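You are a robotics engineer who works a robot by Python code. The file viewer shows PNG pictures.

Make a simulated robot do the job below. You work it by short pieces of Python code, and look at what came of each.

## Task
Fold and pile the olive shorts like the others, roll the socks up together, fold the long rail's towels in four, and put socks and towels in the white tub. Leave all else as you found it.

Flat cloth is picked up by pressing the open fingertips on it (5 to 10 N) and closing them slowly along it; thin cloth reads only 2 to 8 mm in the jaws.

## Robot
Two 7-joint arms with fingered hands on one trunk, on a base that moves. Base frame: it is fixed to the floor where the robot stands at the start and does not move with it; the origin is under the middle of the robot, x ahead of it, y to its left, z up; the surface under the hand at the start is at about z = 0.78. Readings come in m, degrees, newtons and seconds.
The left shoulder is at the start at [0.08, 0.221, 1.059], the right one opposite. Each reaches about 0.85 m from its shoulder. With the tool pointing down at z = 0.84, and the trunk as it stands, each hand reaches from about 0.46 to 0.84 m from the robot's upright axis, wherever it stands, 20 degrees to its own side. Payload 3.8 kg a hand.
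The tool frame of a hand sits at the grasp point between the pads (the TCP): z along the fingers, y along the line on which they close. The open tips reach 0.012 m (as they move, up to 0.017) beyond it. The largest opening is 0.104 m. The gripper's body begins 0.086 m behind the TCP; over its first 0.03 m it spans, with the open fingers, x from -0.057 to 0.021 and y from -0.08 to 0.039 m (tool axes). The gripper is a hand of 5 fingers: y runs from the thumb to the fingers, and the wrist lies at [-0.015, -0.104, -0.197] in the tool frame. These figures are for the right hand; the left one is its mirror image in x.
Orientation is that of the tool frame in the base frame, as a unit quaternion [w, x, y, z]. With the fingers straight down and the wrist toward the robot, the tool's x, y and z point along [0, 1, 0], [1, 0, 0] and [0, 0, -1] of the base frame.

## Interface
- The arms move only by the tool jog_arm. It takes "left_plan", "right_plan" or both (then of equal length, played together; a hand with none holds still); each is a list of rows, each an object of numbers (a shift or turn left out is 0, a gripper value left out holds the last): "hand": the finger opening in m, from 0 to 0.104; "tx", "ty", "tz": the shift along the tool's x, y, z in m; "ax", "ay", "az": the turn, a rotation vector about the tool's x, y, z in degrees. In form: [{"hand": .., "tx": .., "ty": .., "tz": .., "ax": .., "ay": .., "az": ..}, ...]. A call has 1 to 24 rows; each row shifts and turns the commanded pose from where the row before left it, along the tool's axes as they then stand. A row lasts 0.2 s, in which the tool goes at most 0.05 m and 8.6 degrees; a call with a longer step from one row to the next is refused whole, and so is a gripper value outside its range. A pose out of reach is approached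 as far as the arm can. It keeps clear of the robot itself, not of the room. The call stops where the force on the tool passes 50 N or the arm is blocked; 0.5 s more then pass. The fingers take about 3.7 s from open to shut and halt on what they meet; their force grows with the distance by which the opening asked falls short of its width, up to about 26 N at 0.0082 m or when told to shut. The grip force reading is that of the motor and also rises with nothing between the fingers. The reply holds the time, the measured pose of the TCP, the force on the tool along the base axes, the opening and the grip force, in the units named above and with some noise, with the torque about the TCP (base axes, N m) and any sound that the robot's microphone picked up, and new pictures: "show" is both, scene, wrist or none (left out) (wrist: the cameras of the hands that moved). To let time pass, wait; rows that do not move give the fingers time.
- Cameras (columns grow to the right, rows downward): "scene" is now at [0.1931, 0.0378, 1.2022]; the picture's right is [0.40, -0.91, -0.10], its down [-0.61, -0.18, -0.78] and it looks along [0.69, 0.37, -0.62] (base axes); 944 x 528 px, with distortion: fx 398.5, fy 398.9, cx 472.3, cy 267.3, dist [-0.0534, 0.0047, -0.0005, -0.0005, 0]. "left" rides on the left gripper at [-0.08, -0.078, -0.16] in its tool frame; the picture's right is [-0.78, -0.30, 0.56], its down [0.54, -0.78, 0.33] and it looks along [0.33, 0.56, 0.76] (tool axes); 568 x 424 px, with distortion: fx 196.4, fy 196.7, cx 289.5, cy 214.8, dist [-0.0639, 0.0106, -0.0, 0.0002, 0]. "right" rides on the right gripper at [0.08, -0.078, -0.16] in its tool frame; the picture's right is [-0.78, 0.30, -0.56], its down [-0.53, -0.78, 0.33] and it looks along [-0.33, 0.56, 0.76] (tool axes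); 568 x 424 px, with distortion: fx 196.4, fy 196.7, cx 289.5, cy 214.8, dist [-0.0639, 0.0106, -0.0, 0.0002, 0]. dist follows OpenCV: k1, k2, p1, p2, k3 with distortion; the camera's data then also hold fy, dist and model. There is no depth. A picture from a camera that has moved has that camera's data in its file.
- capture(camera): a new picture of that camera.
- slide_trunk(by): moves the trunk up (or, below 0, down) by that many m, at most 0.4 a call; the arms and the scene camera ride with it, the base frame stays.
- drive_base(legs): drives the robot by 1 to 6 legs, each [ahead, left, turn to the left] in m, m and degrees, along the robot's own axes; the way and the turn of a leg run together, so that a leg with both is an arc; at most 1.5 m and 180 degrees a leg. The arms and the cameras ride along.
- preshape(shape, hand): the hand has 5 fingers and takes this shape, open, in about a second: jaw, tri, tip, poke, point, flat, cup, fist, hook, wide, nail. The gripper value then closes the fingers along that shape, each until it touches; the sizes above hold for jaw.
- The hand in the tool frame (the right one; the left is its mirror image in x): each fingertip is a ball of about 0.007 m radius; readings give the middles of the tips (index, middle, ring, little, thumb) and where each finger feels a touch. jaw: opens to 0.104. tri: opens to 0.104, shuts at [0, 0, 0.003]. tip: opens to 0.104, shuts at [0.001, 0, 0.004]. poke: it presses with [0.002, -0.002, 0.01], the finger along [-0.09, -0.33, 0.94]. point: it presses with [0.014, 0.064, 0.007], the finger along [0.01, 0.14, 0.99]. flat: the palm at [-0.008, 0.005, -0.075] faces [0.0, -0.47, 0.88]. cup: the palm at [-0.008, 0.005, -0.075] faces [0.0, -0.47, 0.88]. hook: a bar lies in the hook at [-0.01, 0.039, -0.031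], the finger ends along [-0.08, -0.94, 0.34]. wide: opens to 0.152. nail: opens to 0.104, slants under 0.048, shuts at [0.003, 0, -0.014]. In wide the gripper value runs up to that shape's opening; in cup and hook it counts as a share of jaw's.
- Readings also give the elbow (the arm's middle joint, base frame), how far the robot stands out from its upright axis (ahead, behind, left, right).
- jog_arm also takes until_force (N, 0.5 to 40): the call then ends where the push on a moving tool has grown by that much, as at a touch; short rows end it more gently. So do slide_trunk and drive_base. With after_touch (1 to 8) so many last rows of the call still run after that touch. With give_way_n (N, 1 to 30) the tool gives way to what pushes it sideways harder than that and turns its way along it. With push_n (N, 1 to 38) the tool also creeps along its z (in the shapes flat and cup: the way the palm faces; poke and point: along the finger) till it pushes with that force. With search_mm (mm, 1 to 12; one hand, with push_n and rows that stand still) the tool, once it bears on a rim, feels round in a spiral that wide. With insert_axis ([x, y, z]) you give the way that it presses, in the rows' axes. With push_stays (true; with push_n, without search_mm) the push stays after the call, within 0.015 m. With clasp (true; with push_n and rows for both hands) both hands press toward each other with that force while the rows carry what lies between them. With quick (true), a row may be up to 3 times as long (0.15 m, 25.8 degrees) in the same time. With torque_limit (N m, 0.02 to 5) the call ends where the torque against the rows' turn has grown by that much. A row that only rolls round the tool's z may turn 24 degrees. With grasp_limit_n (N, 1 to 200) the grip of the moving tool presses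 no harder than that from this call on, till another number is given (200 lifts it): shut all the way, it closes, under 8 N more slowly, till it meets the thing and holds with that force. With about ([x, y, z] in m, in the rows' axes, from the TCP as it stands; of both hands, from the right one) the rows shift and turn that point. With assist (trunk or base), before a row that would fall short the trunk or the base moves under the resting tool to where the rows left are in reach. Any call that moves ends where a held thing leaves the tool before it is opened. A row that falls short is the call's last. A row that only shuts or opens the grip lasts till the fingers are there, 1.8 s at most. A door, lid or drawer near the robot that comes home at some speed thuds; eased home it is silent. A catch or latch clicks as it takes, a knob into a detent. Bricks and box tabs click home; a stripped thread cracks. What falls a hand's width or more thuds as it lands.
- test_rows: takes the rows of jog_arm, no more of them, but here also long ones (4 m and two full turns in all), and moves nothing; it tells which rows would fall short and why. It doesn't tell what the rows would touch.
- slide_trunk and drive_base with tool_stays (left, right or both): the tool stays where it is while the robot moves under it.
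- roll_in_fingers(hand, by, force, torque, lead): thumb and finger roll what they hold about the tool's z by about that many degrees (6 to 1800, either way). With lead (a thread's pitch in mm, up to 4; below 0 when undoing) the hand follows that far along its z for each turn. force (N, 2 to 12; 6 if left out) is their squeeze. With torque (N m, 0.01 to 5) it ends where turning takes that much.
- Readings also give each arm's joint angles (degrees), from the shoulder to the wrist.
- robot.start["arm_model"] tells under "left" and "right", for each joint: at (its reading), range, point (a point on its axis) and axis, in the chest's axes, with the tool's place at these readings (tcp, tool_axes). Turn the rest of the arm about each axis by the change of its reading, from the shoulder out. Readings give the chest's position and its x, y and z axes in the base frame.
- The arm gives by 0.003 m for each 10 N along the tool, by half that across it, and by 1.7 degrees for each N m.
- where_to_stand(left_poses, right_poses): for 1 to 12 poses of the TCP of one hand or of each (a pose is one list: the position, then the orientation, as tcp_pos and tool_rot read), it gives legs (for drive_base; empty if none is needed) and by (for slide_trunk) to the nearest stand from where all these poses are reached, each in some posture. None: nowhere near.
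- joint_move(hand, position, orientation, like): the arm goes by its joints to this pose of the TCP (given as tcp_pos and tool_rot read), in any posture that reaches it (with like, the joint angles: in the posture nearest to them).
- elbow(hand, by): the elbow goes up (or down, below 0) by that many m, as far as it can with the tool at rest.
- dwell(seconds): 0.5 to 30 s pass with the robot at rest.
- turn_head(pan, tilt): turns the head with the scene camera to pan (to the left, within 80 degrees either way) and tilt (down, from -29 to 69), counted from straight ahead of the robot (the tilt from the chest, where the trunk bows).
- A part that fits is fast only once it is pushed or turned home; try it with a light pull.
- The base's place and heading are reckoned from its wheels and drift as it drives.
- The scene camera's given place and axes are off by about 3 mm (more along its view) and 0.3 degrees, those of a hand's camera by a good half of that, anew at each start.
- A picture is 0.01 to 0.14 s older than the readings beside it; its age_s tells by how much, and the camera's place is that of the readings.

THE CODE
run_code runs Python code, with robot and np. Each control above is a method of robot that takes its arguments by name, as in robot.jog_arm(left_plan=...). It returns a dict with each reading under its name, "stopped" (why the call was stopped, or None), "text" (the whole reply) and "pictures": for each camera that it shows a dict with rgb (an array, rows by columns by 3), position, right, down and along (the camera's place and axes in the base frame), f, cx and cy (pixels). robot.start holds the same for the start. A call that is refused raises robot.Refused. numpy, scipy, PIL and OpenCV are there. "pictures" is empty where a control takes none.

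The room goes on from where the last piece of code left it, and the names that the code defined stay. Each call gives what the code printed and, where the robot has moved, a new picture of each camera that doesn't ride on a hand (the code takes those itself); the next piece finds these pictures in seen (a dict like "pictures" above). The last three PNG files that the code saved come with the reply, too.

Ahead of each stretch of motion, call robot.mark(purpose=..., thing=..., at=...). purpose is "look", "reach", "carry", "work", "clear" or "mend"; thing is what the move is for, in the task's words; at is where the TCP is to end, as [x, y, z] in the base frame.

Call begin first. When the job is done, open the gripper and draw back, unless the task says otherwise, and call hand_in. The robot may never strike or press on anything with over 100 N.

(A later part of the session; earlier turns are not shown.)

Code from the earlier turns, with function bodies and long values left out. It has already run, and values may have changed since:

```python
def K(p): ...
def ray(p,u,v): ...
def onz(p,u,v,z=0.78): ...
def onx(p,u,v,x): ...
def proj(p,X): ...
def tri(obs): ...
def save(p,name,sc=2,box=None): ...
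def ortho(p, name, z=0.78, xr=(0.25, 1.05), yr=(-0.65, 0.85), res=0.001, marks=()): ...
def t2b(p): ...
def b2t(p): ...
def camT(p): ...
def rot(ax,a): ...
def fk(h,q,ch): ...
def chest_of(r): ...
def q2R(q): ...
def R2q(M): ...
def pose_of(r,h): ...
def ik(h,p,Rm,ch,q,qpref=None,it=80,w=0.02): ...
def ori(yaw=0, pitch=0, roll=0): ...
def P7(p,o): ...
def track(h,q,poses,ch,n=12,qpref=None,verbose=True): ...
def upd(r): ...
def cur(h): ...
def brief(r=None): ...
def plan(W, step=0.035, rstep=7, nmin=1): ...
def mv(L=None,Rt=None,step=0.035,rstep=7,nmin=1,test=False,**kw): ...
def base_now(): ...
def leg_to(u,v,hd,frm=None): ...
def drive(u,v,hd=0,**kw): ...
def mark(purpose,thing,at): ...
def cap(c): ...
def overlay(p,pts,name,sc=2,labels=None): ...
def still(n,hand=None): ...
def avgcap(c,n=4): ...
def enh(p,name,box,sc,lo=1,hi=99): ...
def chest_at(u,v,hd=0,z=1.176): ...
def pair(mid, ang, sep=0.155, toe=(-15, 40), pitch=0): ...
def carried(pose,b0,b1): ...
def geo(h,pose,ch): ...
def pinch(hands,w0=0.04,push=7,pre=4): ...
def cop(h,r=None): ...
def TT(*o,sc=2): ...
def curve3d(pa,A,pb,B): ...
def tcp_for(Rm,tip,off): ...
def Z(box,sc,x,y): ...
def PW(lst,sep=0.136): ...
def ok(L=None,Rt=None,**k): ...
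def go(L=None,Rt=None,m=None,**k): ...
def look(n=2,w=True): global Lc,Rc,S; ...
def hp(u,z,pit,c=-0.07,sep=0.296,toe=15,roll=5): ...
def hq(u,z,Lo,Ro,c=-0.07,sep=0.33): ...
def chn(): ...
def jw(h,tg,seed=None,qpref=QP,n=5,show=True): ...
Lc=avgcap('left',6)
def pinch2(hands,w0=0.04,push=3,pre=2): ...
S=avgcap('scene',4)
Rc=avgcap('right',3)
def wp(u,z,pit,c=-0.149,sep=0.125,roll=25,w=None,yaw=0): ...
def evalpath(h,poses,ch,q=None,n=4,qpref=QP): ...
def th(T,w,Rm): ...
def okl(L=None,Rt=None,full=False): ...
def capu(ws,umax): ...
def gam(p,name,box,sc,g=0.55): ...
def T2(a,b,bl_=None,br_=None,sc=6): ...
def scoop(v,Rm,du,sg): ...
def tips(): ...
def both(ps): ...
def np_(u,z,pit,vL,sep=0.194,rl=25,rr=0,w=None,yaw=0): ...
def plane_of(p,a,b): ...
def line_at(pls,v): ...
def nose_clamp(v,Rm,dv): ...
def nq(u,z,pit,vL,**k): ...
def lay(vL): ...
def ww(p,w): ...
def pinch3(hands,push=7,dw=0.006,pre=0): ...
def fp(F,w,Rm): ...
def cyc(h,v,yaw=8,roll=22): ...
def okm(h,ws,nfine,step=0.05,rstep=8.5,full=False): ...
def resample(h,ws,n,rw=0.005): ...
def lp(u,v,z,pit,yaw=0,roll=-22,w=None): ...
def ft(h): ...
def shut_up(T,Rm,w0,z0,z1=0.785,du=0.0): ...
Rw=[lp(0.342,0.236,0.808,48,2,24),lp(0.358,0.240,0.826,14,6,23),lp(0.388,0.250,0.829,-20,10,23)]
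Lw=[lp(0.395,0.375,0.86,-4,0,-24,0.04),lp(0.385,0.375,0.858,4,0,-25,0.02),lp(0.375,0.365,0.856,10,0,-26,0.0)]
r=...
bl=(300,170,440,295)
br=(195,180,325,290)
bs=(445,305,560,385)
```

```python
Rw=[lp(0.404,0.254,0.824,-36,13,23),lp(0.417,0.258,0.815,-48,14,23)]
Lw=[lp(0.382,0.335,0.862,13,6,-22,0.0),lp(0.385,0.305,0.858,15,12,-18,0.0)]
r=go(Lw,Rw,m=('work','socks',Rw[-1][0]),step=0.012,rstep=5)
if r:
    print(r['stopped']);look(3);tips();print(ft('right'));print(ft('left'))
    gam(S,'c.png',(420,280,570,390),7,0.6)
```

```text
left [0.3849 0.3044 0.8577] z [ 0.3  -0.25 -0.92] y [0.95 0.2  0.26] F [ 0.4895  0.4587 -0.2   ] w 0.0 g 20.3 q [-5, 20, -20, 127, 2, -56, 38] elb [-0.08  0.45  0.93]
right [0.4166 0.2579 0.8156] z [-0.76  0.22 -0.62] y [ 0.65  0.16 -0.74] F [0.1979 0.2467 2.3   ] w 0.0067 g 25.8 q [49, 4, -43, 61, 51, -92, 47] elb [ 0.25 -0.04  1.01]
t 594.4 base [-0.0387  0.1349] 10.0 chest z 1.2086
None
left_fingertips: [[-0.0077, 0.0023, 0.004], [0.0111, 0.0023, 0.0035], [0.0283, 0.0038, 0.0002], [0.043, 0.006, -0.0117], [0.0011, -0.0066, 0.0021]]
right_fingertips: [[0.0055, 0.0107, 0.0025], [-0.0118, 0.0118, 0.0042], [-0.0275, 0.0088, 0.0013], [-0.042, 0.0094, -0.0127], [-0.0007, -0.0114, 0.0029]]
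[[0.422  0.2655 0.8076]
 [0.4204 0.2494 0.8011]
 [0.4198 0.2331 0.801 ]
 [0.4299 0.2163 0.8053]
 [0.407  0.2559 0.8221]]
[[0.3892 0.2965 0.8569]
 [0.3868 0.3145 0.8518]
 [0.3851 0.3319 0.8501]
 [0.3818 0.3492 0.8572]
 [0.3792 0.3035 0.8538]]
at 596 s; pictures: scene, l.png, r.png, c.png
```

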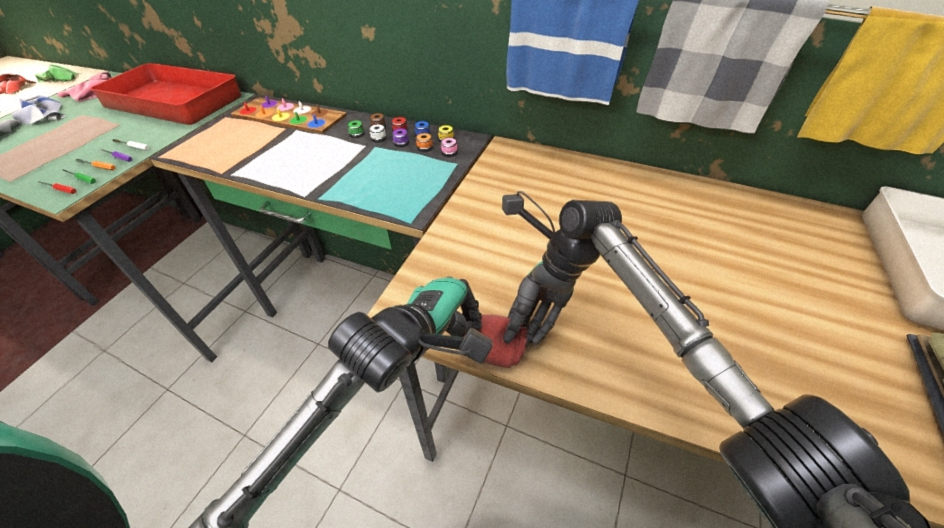

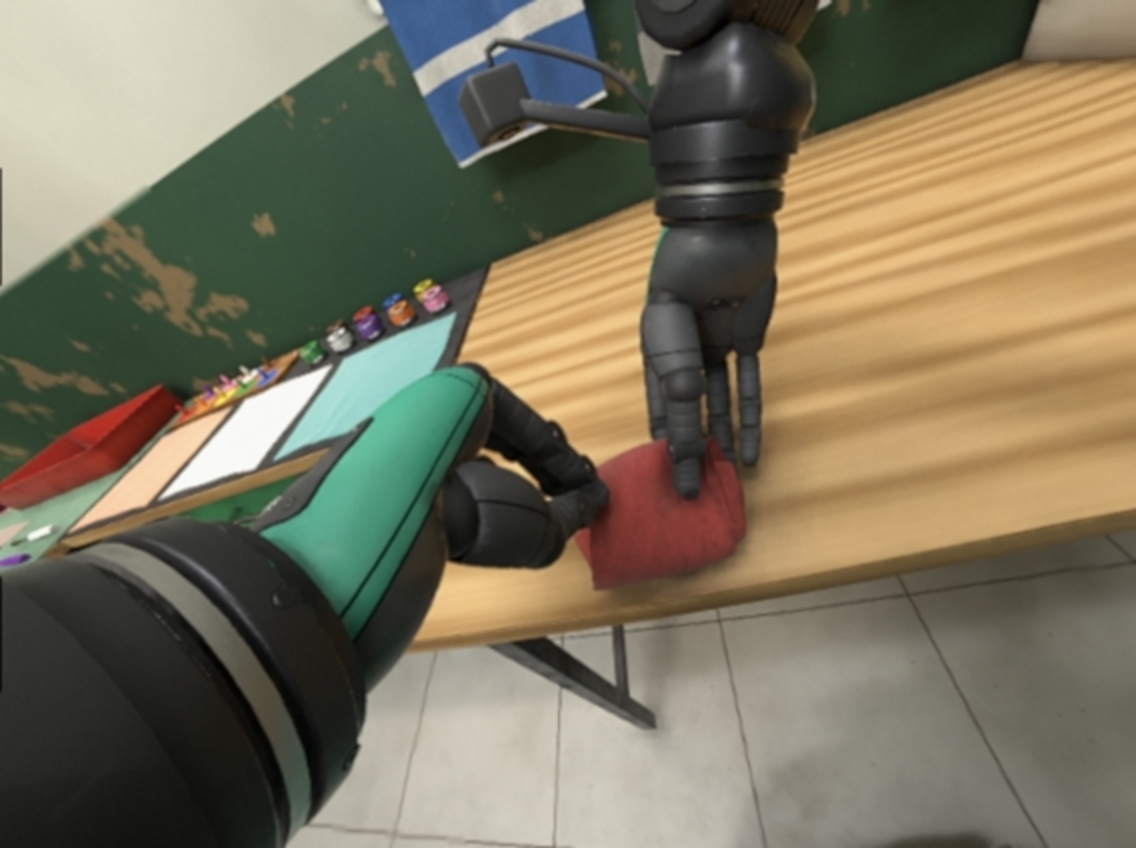

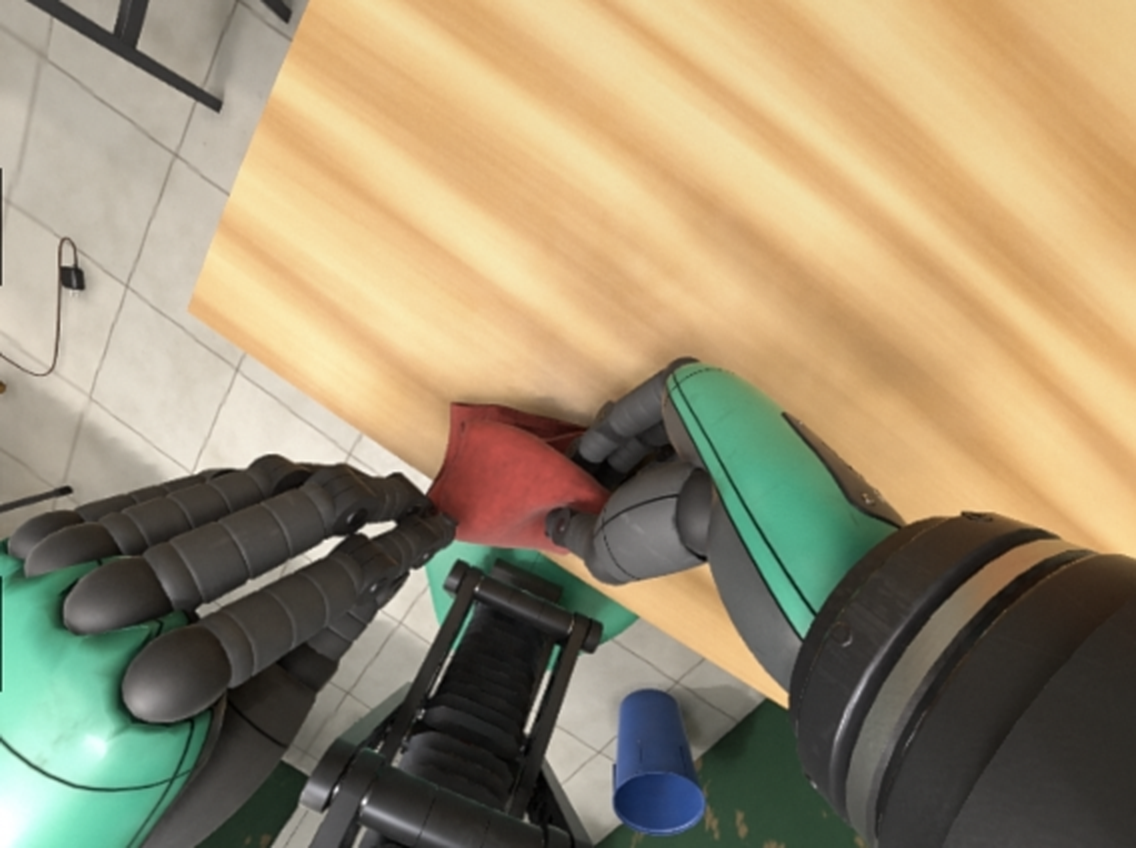

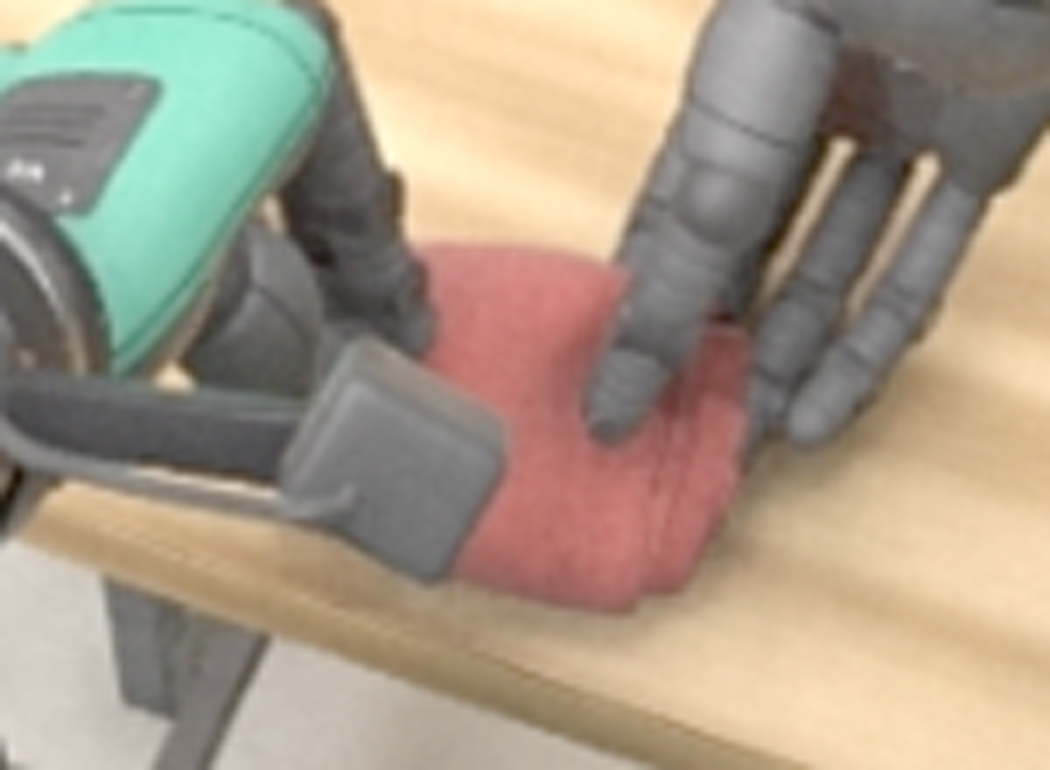

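```python
TT((Lc,596,588),(Rc,432,500));TT((Lc,575,538),(Rc,452,403));TT((Lc,612,460),(Rc,470,420))
Lw=[lp(0.386,0.290,0.842,12,13,-16),lp(0.389,0.287,0.80,10,13,-16)]
r=go(Lw,None,m=('work','socks',Lw[-1][0]),step=0.008,until_force=8)
print(r['stopped']);look(3);tips();print(ft('left'))
gam(S,'c.png',(420,280,570,390),7,0.6)
```

```text
[0.3669 0.3182 0.8038] [[0.7, -0.2], [-0.8, -0.3]]
   [0.4125 0.3389 0.7853] [[-0.4, 0.0], [0.5, 0.2]]
   [0.4306 0.3062 0.8342] [[-8.7, 1.3], [11.4, 6.1]]
STOPPED: stopped in row 9 (left hand): the force on the tool changed by as much as was asked; the commanded pose now lies on the row's line, as far along as the tool got
left [0.3884 0.2887 0.8173] z [ 0.24 -0.24 -0.94] y [0.96 0.22 0.19] F [-0.8273  1.7988  4.    ] w 0.0 g 25.7 q [-3, 16, -24, 120, -2, -57, 39] elb [-0.07  0.43  0.92]
right [0.4166 0.2572 0.8145] z [-0.75  0.21 -0.62] y [ 0.66  0.16 -0.74] F [ 0.8788 -0.2185  0.3   ] w 0.0062 g 26.1 q [49, 4, -43, 61, 51, -92, 48] elb [ 0.25 -0.04  1.01]
t 602.9 base [-0.0387  0.1349] 10.0 chest z 1.2085
stopped in row 9 (left hand): the force on the tool changed by as much as was asked; the commanded pose now lies on the row's line, as far along as the tool got
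left_fingertips: [[-0.0057, 0.0043, 0.004], [0.0087, 0.0033, 0.0044], [0.0284, 0.0007, 0.0005], [0.0433, 0.0021, -0.0122], [0.0016, 0.0008, -0.0004]]
right_fingertips: [[0.0027, 0.0115, 0.0043], [-0.0118, 0.0118, 0.0042], [-0.028, 0.0068, -0.0001], [-0.0418, 0.0082, -0.0129], [-0.0002, -0.0097, 0.0031]]
[[0.3944 0.2833 0.8159]
 [0.3912 0.2966 0.8114]
 [0.3845 0.3156 0.8091]
 [0.3804 0.333  0.8172]
 [0.3888 0.2905 0.8174]]
at 603 s; pictures: scene, l.png, r.png, c.png
```

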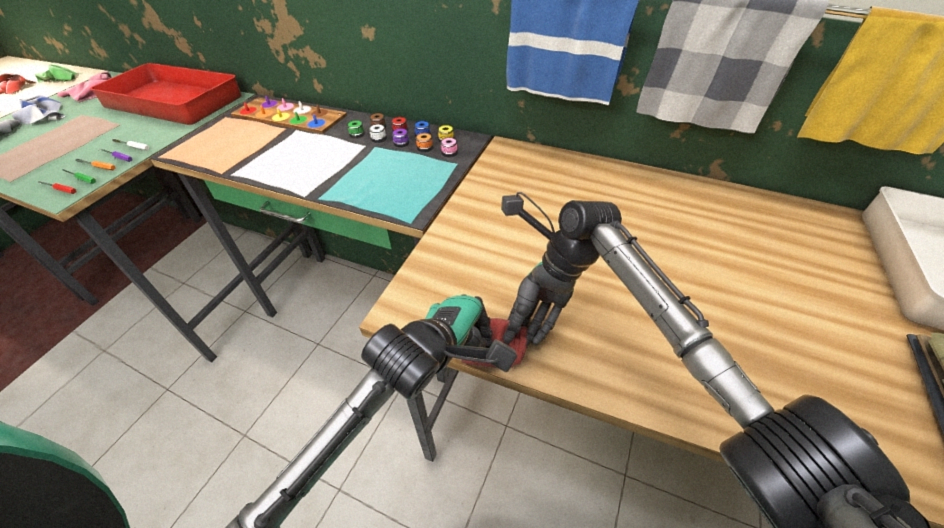

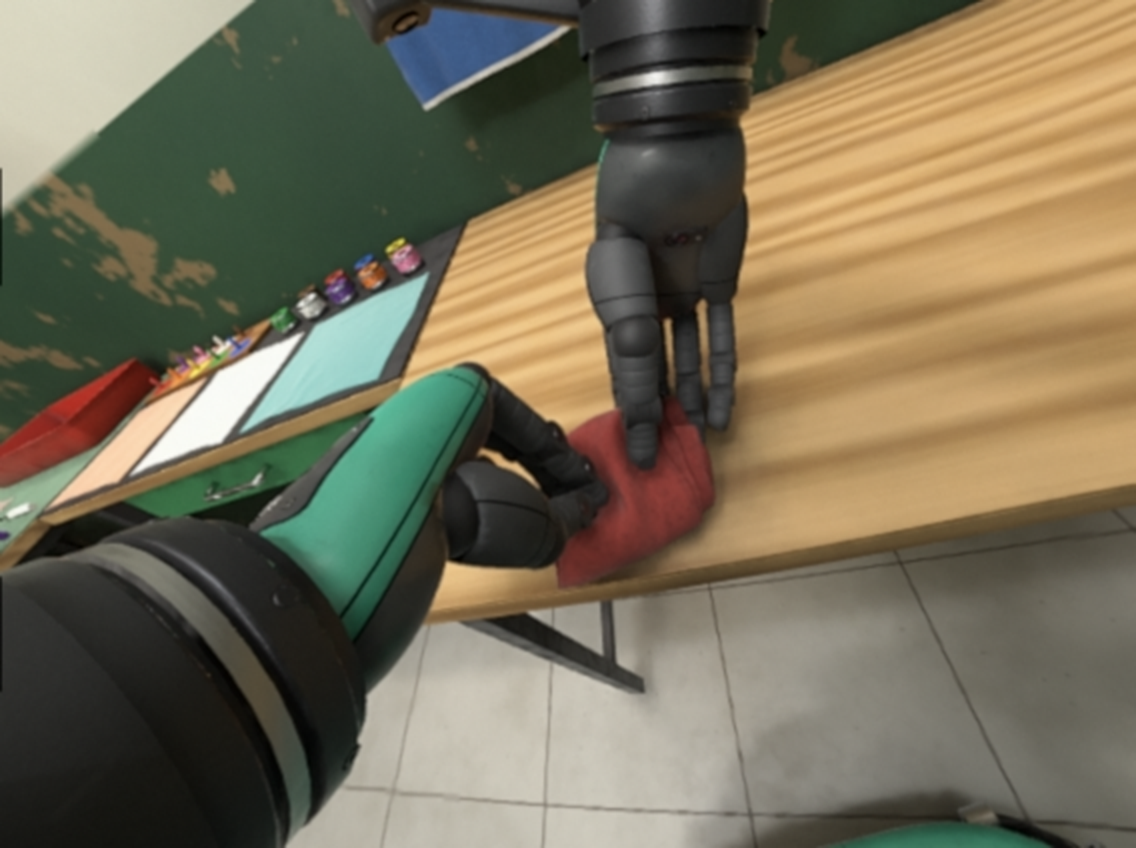

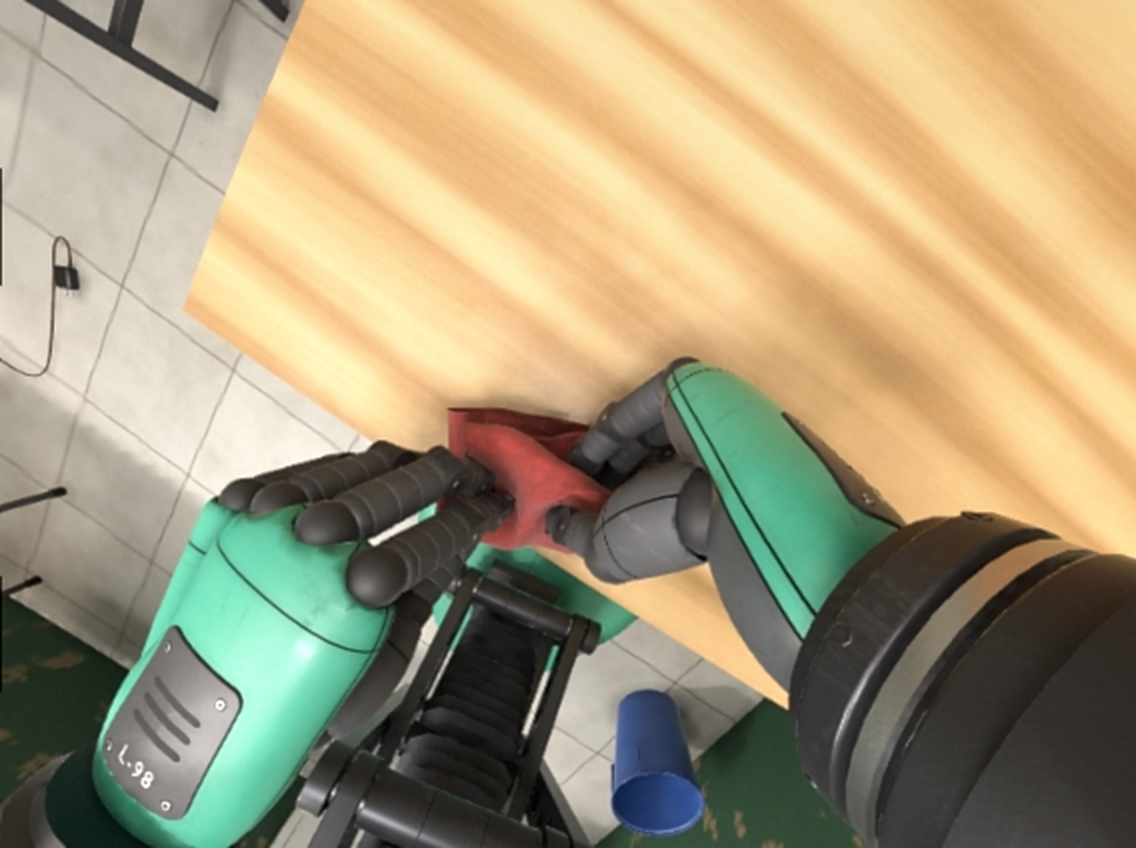

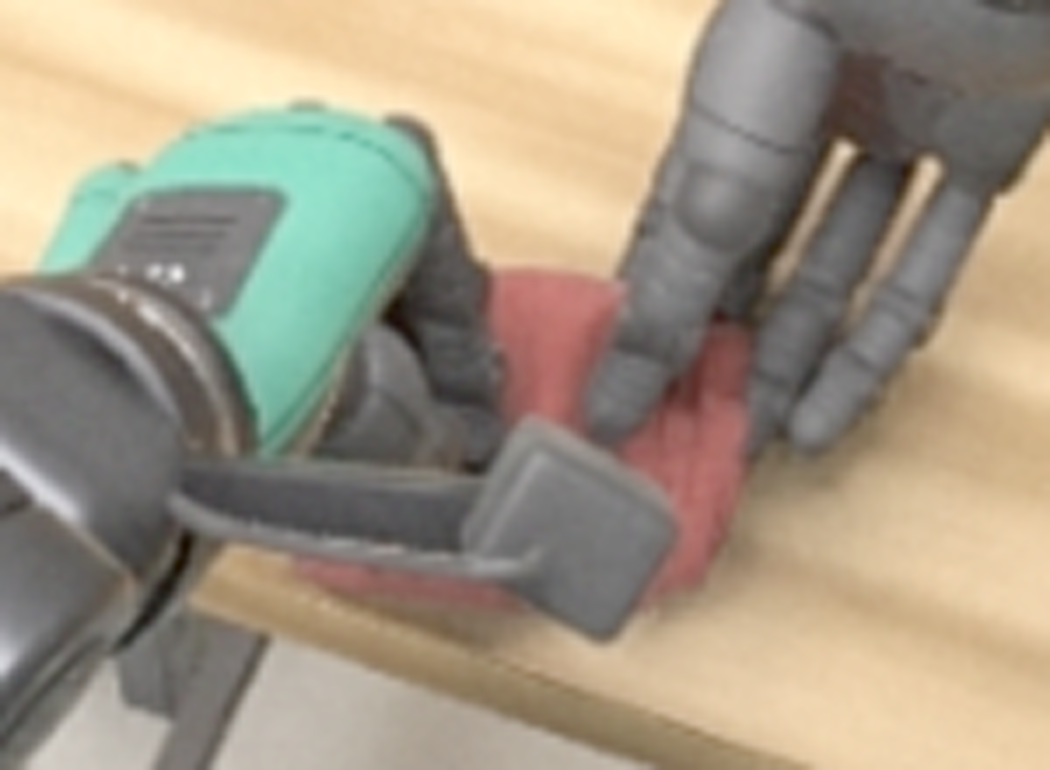

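```python
mark('clear','socks',(0.50,0.03,0.90))
r=upd(robot.jog_arm(right_plan=[dict(hand=0.024,ty=-0.008,tz=-0.002)]+still(1,0.024)));print(r['stopped']);tips()
pr,Rr=cur('right')
Rw=[(pr+np.array([0.030,-0.012,0.012]),ori(13,-45,23),0.03),lp(0.465,0.205,0.86,-30,8,22,0.04),lp(0.49,0.12,0.89,-8,2,18,0.045),lp(0.51,0.03,0.91,14,0,14,0.045)]
r=go(None,Rw,step=0.03,rstep=7)
look(3);tips()
gam(S,'c.png',(420,280,570,390),7,0.6)
```

```text
None
left_fingertips: [[-0.0057, 0.0043, 0.004], [0.0087, 0.0033, 0.0044], [0.0284, 0.0007, 0.0005], [0.0433, 0.0021, -0.0122], [0.0016, 0.0008, -0.0004]]
right_fingertips: [[0.0054, 0.0195, 0.0043], [-0.0113, 0.0197, 0.0028], [-0.028, 0.0185, -0.0001], [-0.0416, 0.0204, -0.0115], [-0.0004, -0.0218, 0.0027]]
left [0.3874 0.2884 0.8166] z [ 0.23 -0.23 -0.95] y [0.96 0.22 0.18] F [0.0553 0.7259 2.4   ] w 0.0 g 25.7 q [-3, 16, -24, 120, -2, -57, 38] elb [-0.07  0.43  0.92]
right [0.5092 0.029  0.9098] z [ 0.23  0.24 -0.94] y [ 0.97 -0.    0.24] F [-0.1182  0.257  -0.6   ] w 0.0434 g 0.1 q [19, 50, -28, 121, 18, -60, 61] elb [ 0.14 -0.28  1.02]
t 606.9 base [-0.0387  0.1349] 10.0 chest z 1.2089
left_fingertips: [[-0.0057, 0.0043, 0.004], [0.0087, 0.0033, 0.0044], [0.0284, 0.0007, 0.0005], [0.0433, 0.0021, -0.0122], [0.0016, 0.0008, -0.0004]]
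right_fingertips: [[0.0056, 0.0302, 0.0043], [-0.0113, 0.0306, 0.0042], [-0.0284, 0.0303, 0.0004], [-0.043, 0.0324, -0.0117], [0.0005, -0.0299, 0.0027]]
at 607 s; pictures: scene, l.png, r.png, c.png
```

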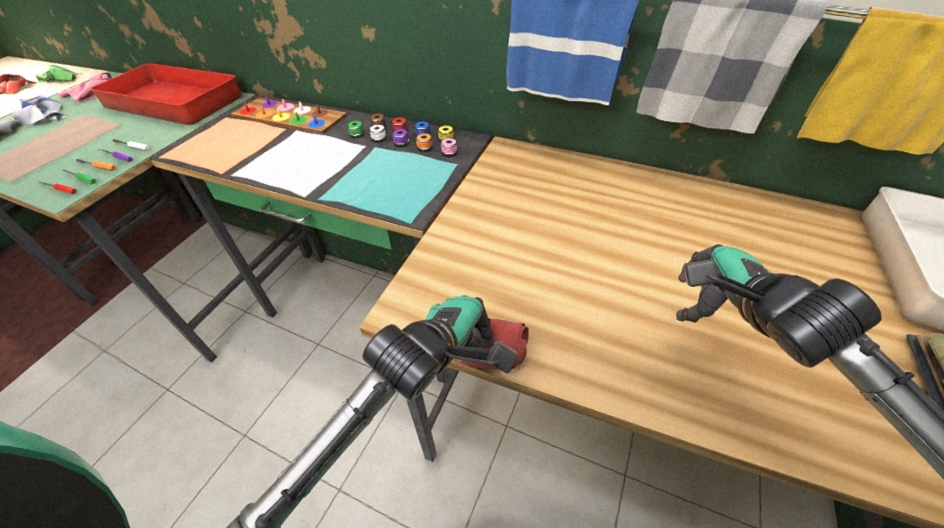

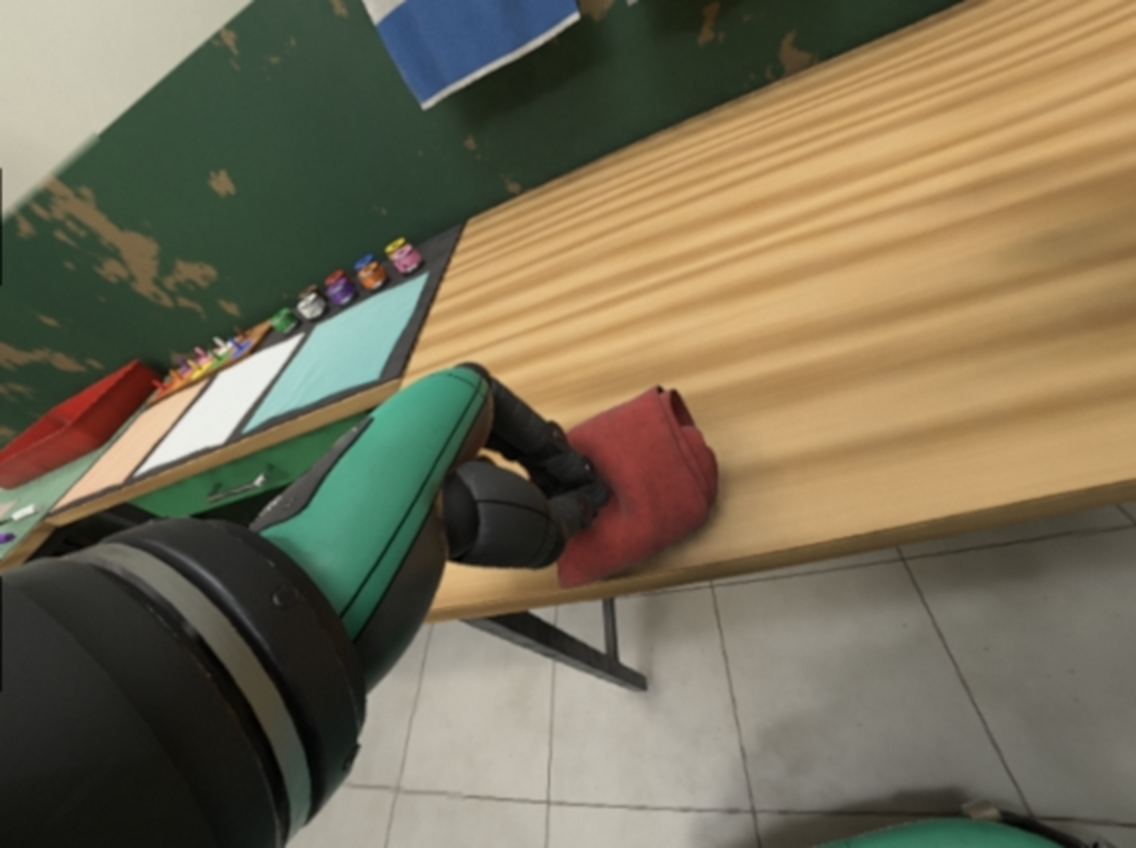

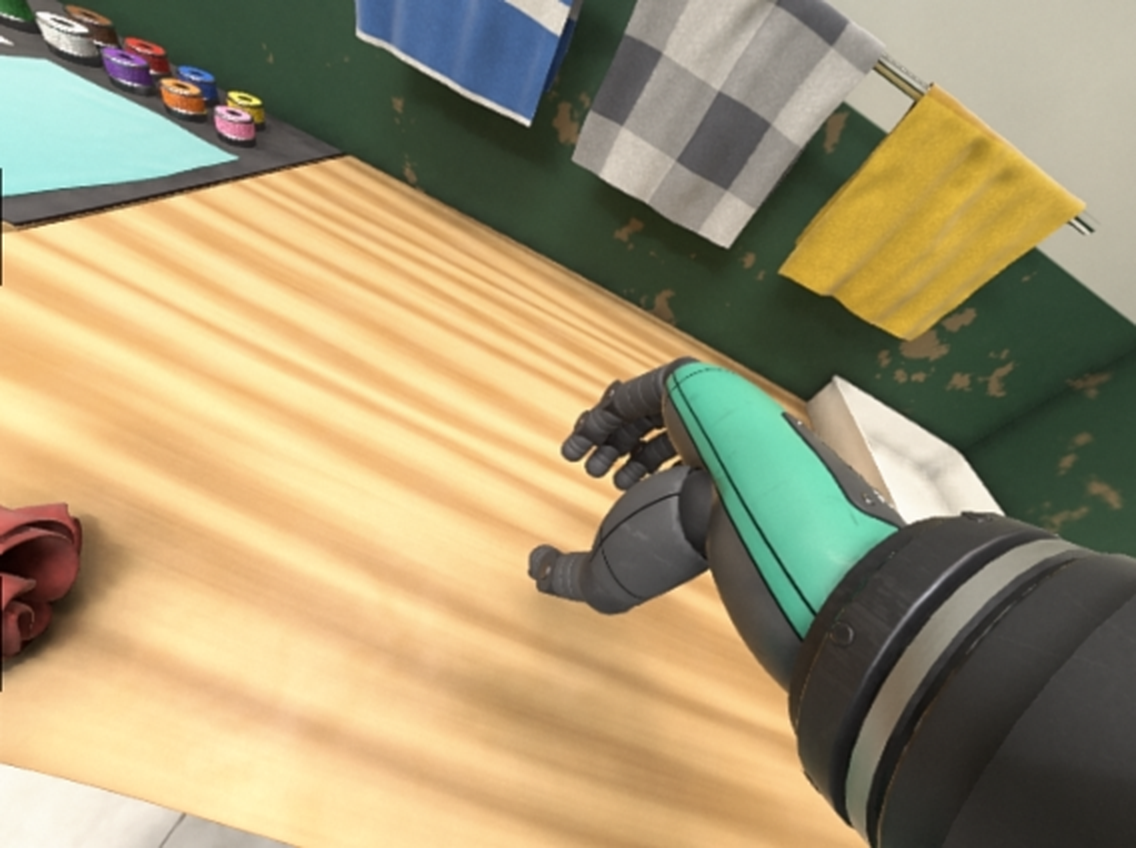

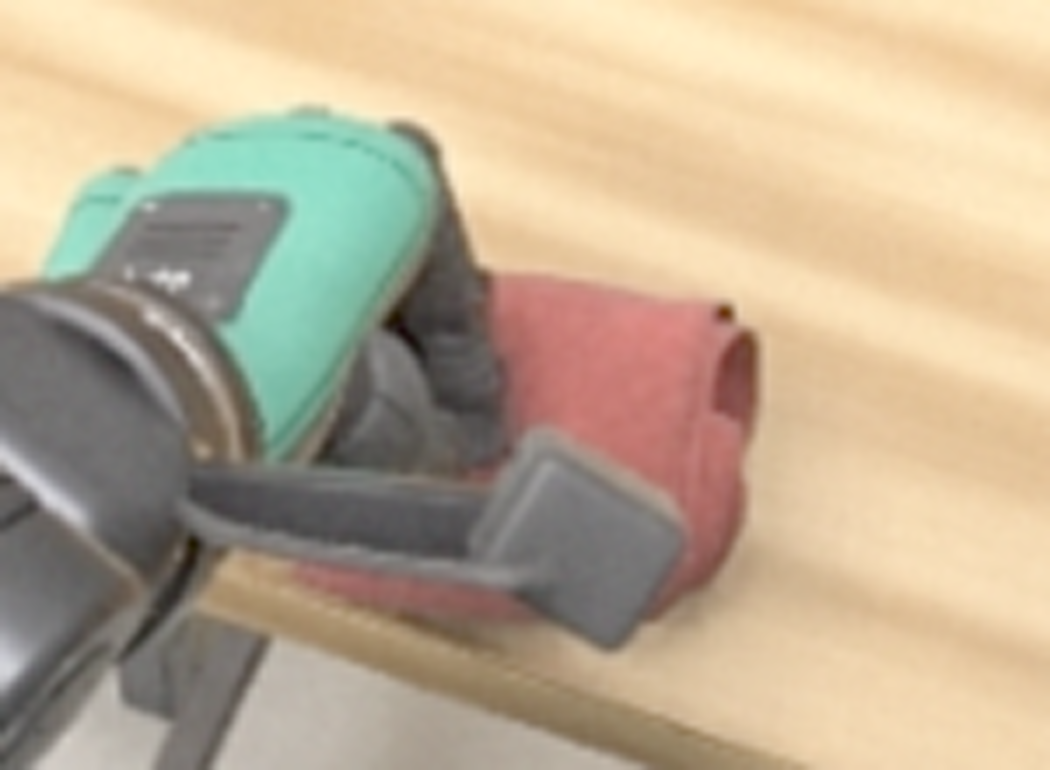

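```python
pl,Rl=cur('left')
Lw=[(pl+np.array([0.004,0,-0.005]),Rl),(pl+np.array([0.015,0,-0.008]),Rl),((0.68,0.265,pl[2]-0.008),ori(13,14,-14))]
r=go(Lw,None,m=('carry','socks',Lw[-1][0]),step=0.025,push_n=6)
print(r['stopped']);look(3);tips()
```

```text
left [0.6742 0.2699 0.832 ] z [ 0.29 -0.19 -0.94] y [0.95 0.22 0.24] F [ 0.1388  0.3752 -0.2   ] w 0.0 g 26.1 q [53, -8, -24, 39, 0, -35, 34] elb [0.2  0.35 1.04]
right [0.5101 0.0296 0.9093] z [ 0.23  0.24 -0.94] y [ 0.97 -0.    0.24] F [-0.0488  0.4445 -0.4   ] w 0.0434 g 0.1 q [19, 50, -28, 120, 18, -60, 61] elb [ 0.14 -0.27  1.02]
t 610.3 base [-0.0387  0.1349] 10.0 chest z 1.2089
None
left_fingertips: [[-0.0057, 0.0043, 0.004], [0.0087, 0.0033, 0.0044], [0.0284, 0.0007, 0.0005], [0.0433, 0.0021, -0.0122], [0.0016, 0.0008, -0.0004]]
right_fingertips: [[0.0056, 0.0302, 0.0043], [-0.0113, 0.0306, 0.0042], [-0.0284, 0.0303, 0.0004], [-0.043, 0.0324, -0.0117], [0.0005, -0.0299, 0.0027]]
at 612 s; pictures: scene, s.png, l.png, r.png
```

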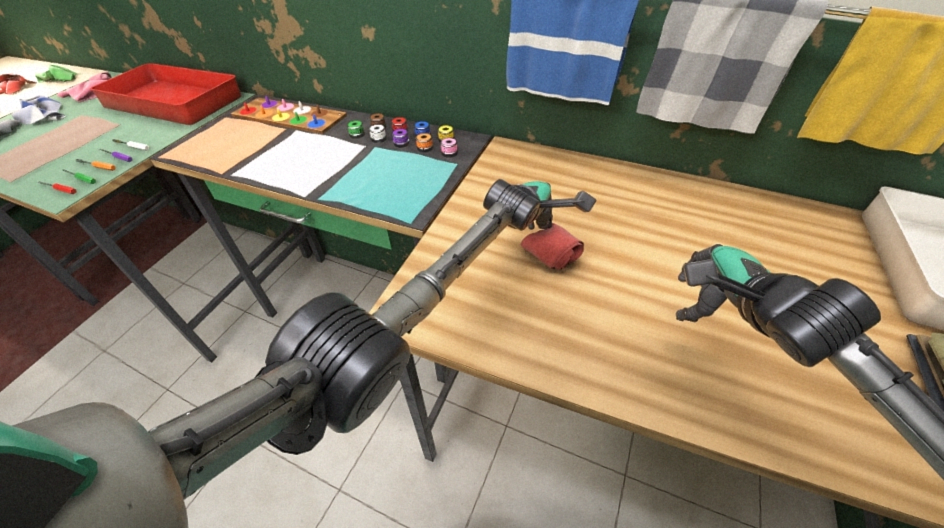

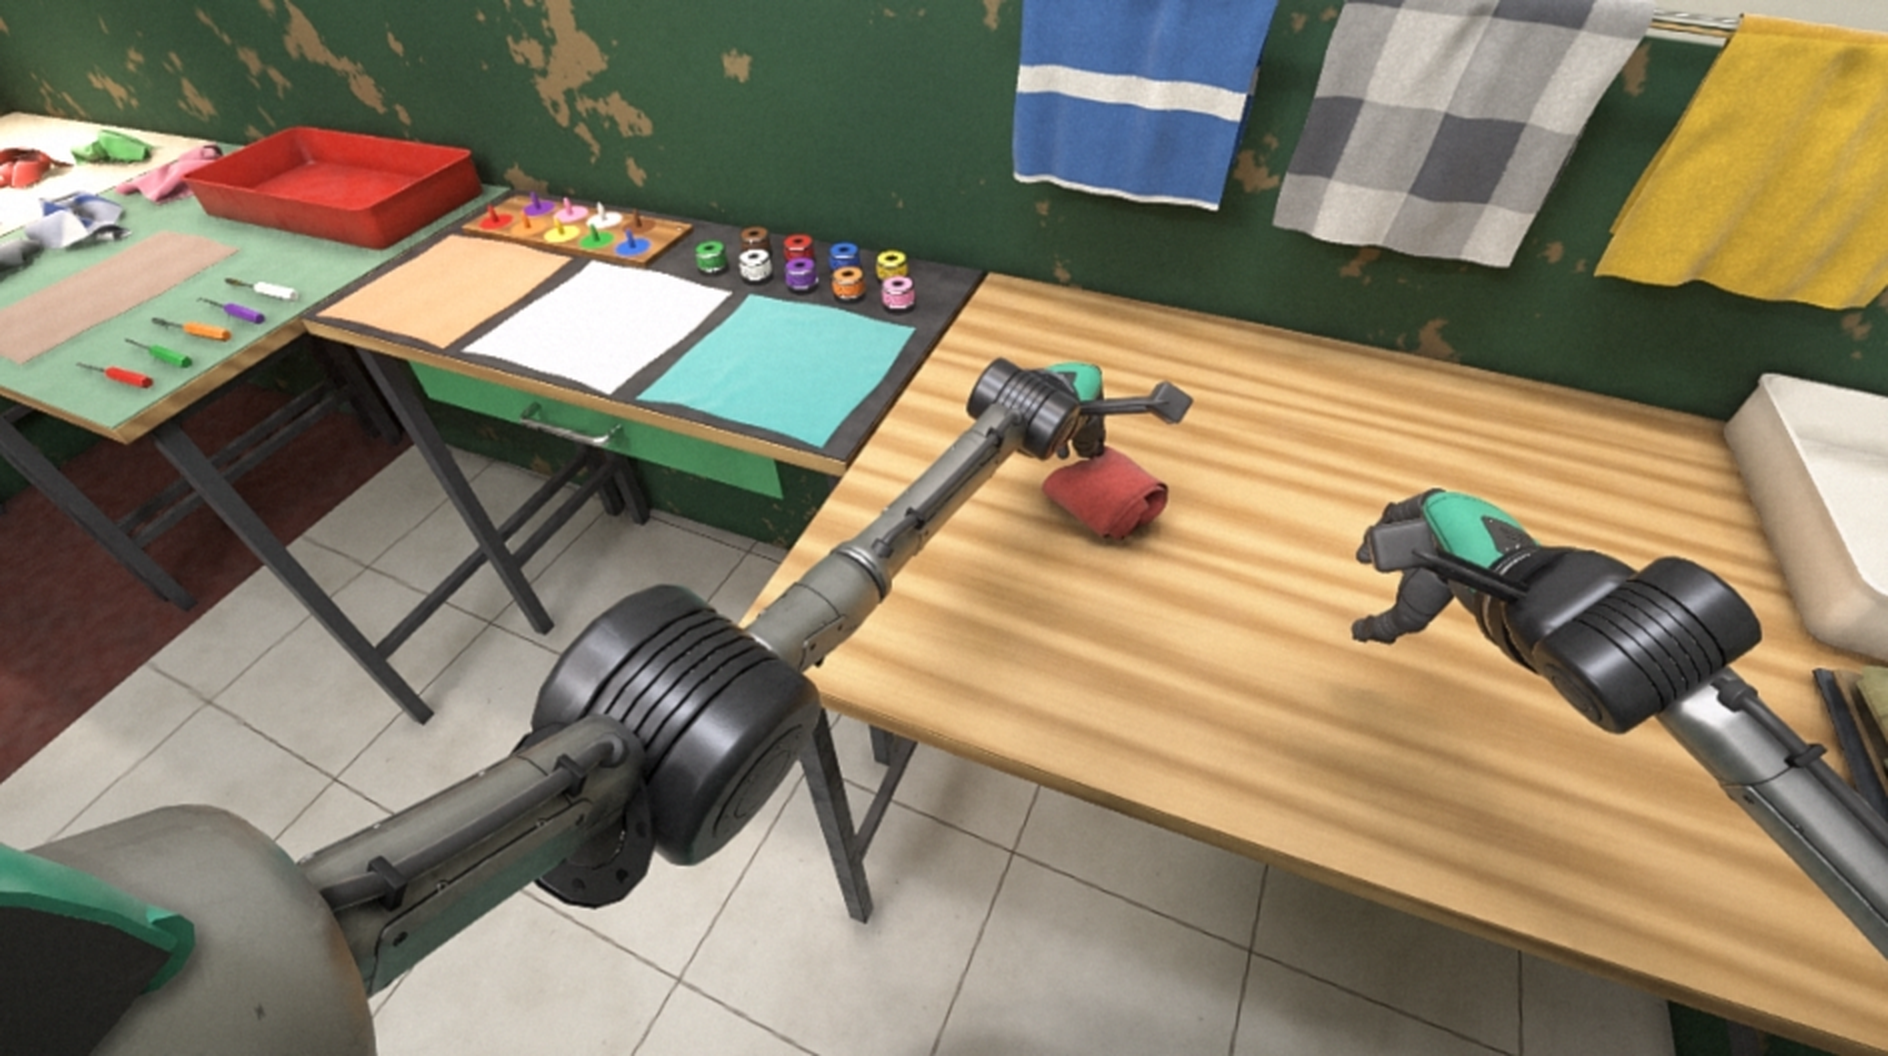

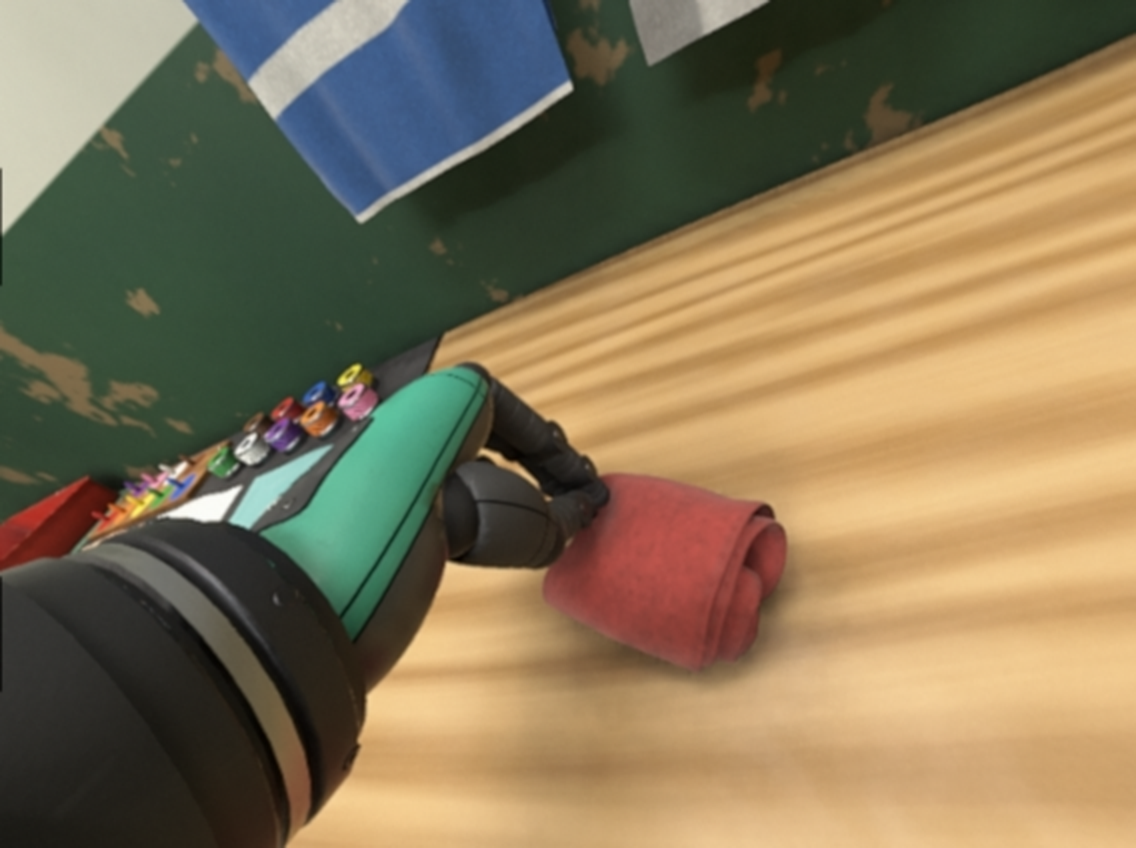

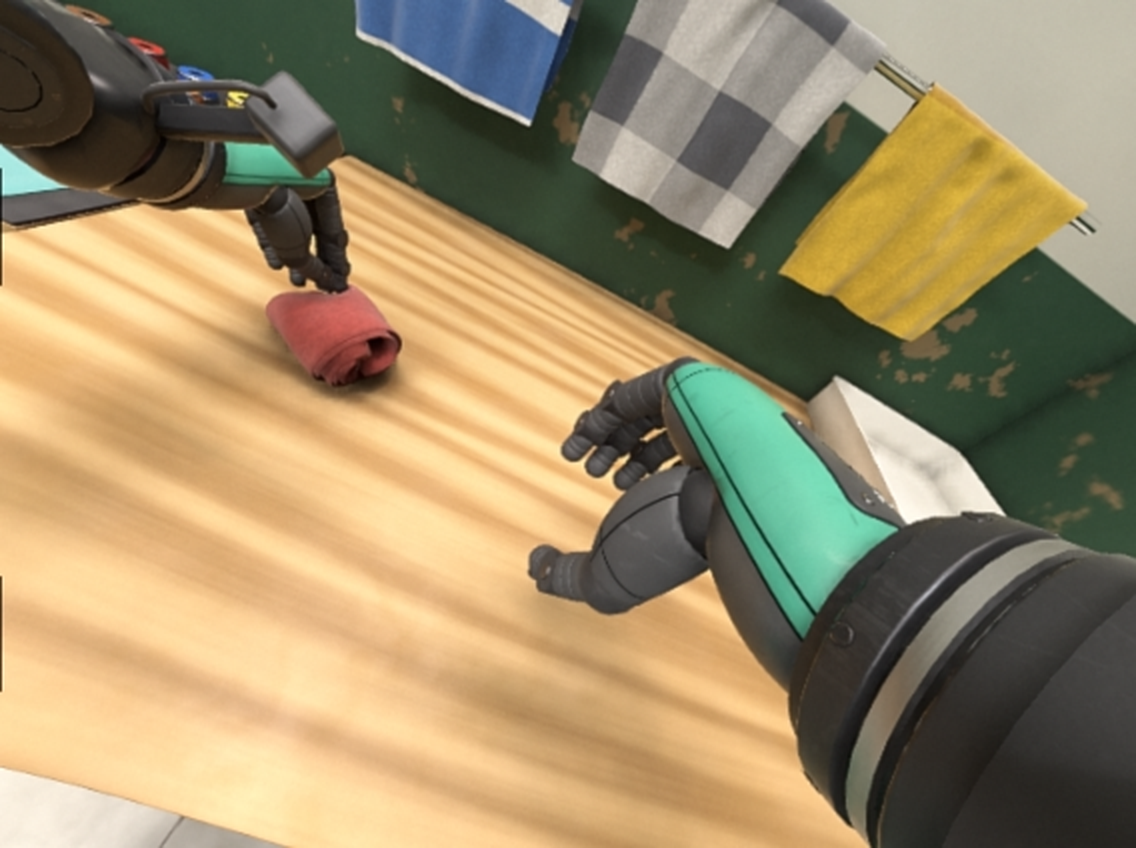

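```python
look(5)
gam(Lc,'a.png',(255,220,410,350),7,0.6);gam(Rc,'b.png',(120,130,215,205),10,0.6)
TT((Lc,545,590),(Rc,267,308),(S,1043,488));TT((Lc,698,668),(Rc,335,385),(S,1108,538));TT((Lc,786,545),(Rc,401,343),(S,1167,495));TT((Lc,610,475),(Rc,345,287),(S,1108,447))
gam(S,'c.png',(480,0,944,170),4,0.6)
```

```text
[0.6504 0.3126 0.7909] [[0.1, 2.9], [1.9, 0.9], [-0.7, -1.6]]
   [0.6141 0.2332 0.7776] [[5.2, -5.4], [-4.4, -1.0], [0.1, 0.7]]
   [0.6392 0.1889 0.8301] [[0.3, -3.9], [-2.8, 0.9], [1.1, -0.2]]
   [0.6842 0.2588 0.83  ] [[-1.3, 4.8], [3.1, -1.1], [-0.4, 0.1]]
at 616 s; pictures: a.png, b.png, c.png
```

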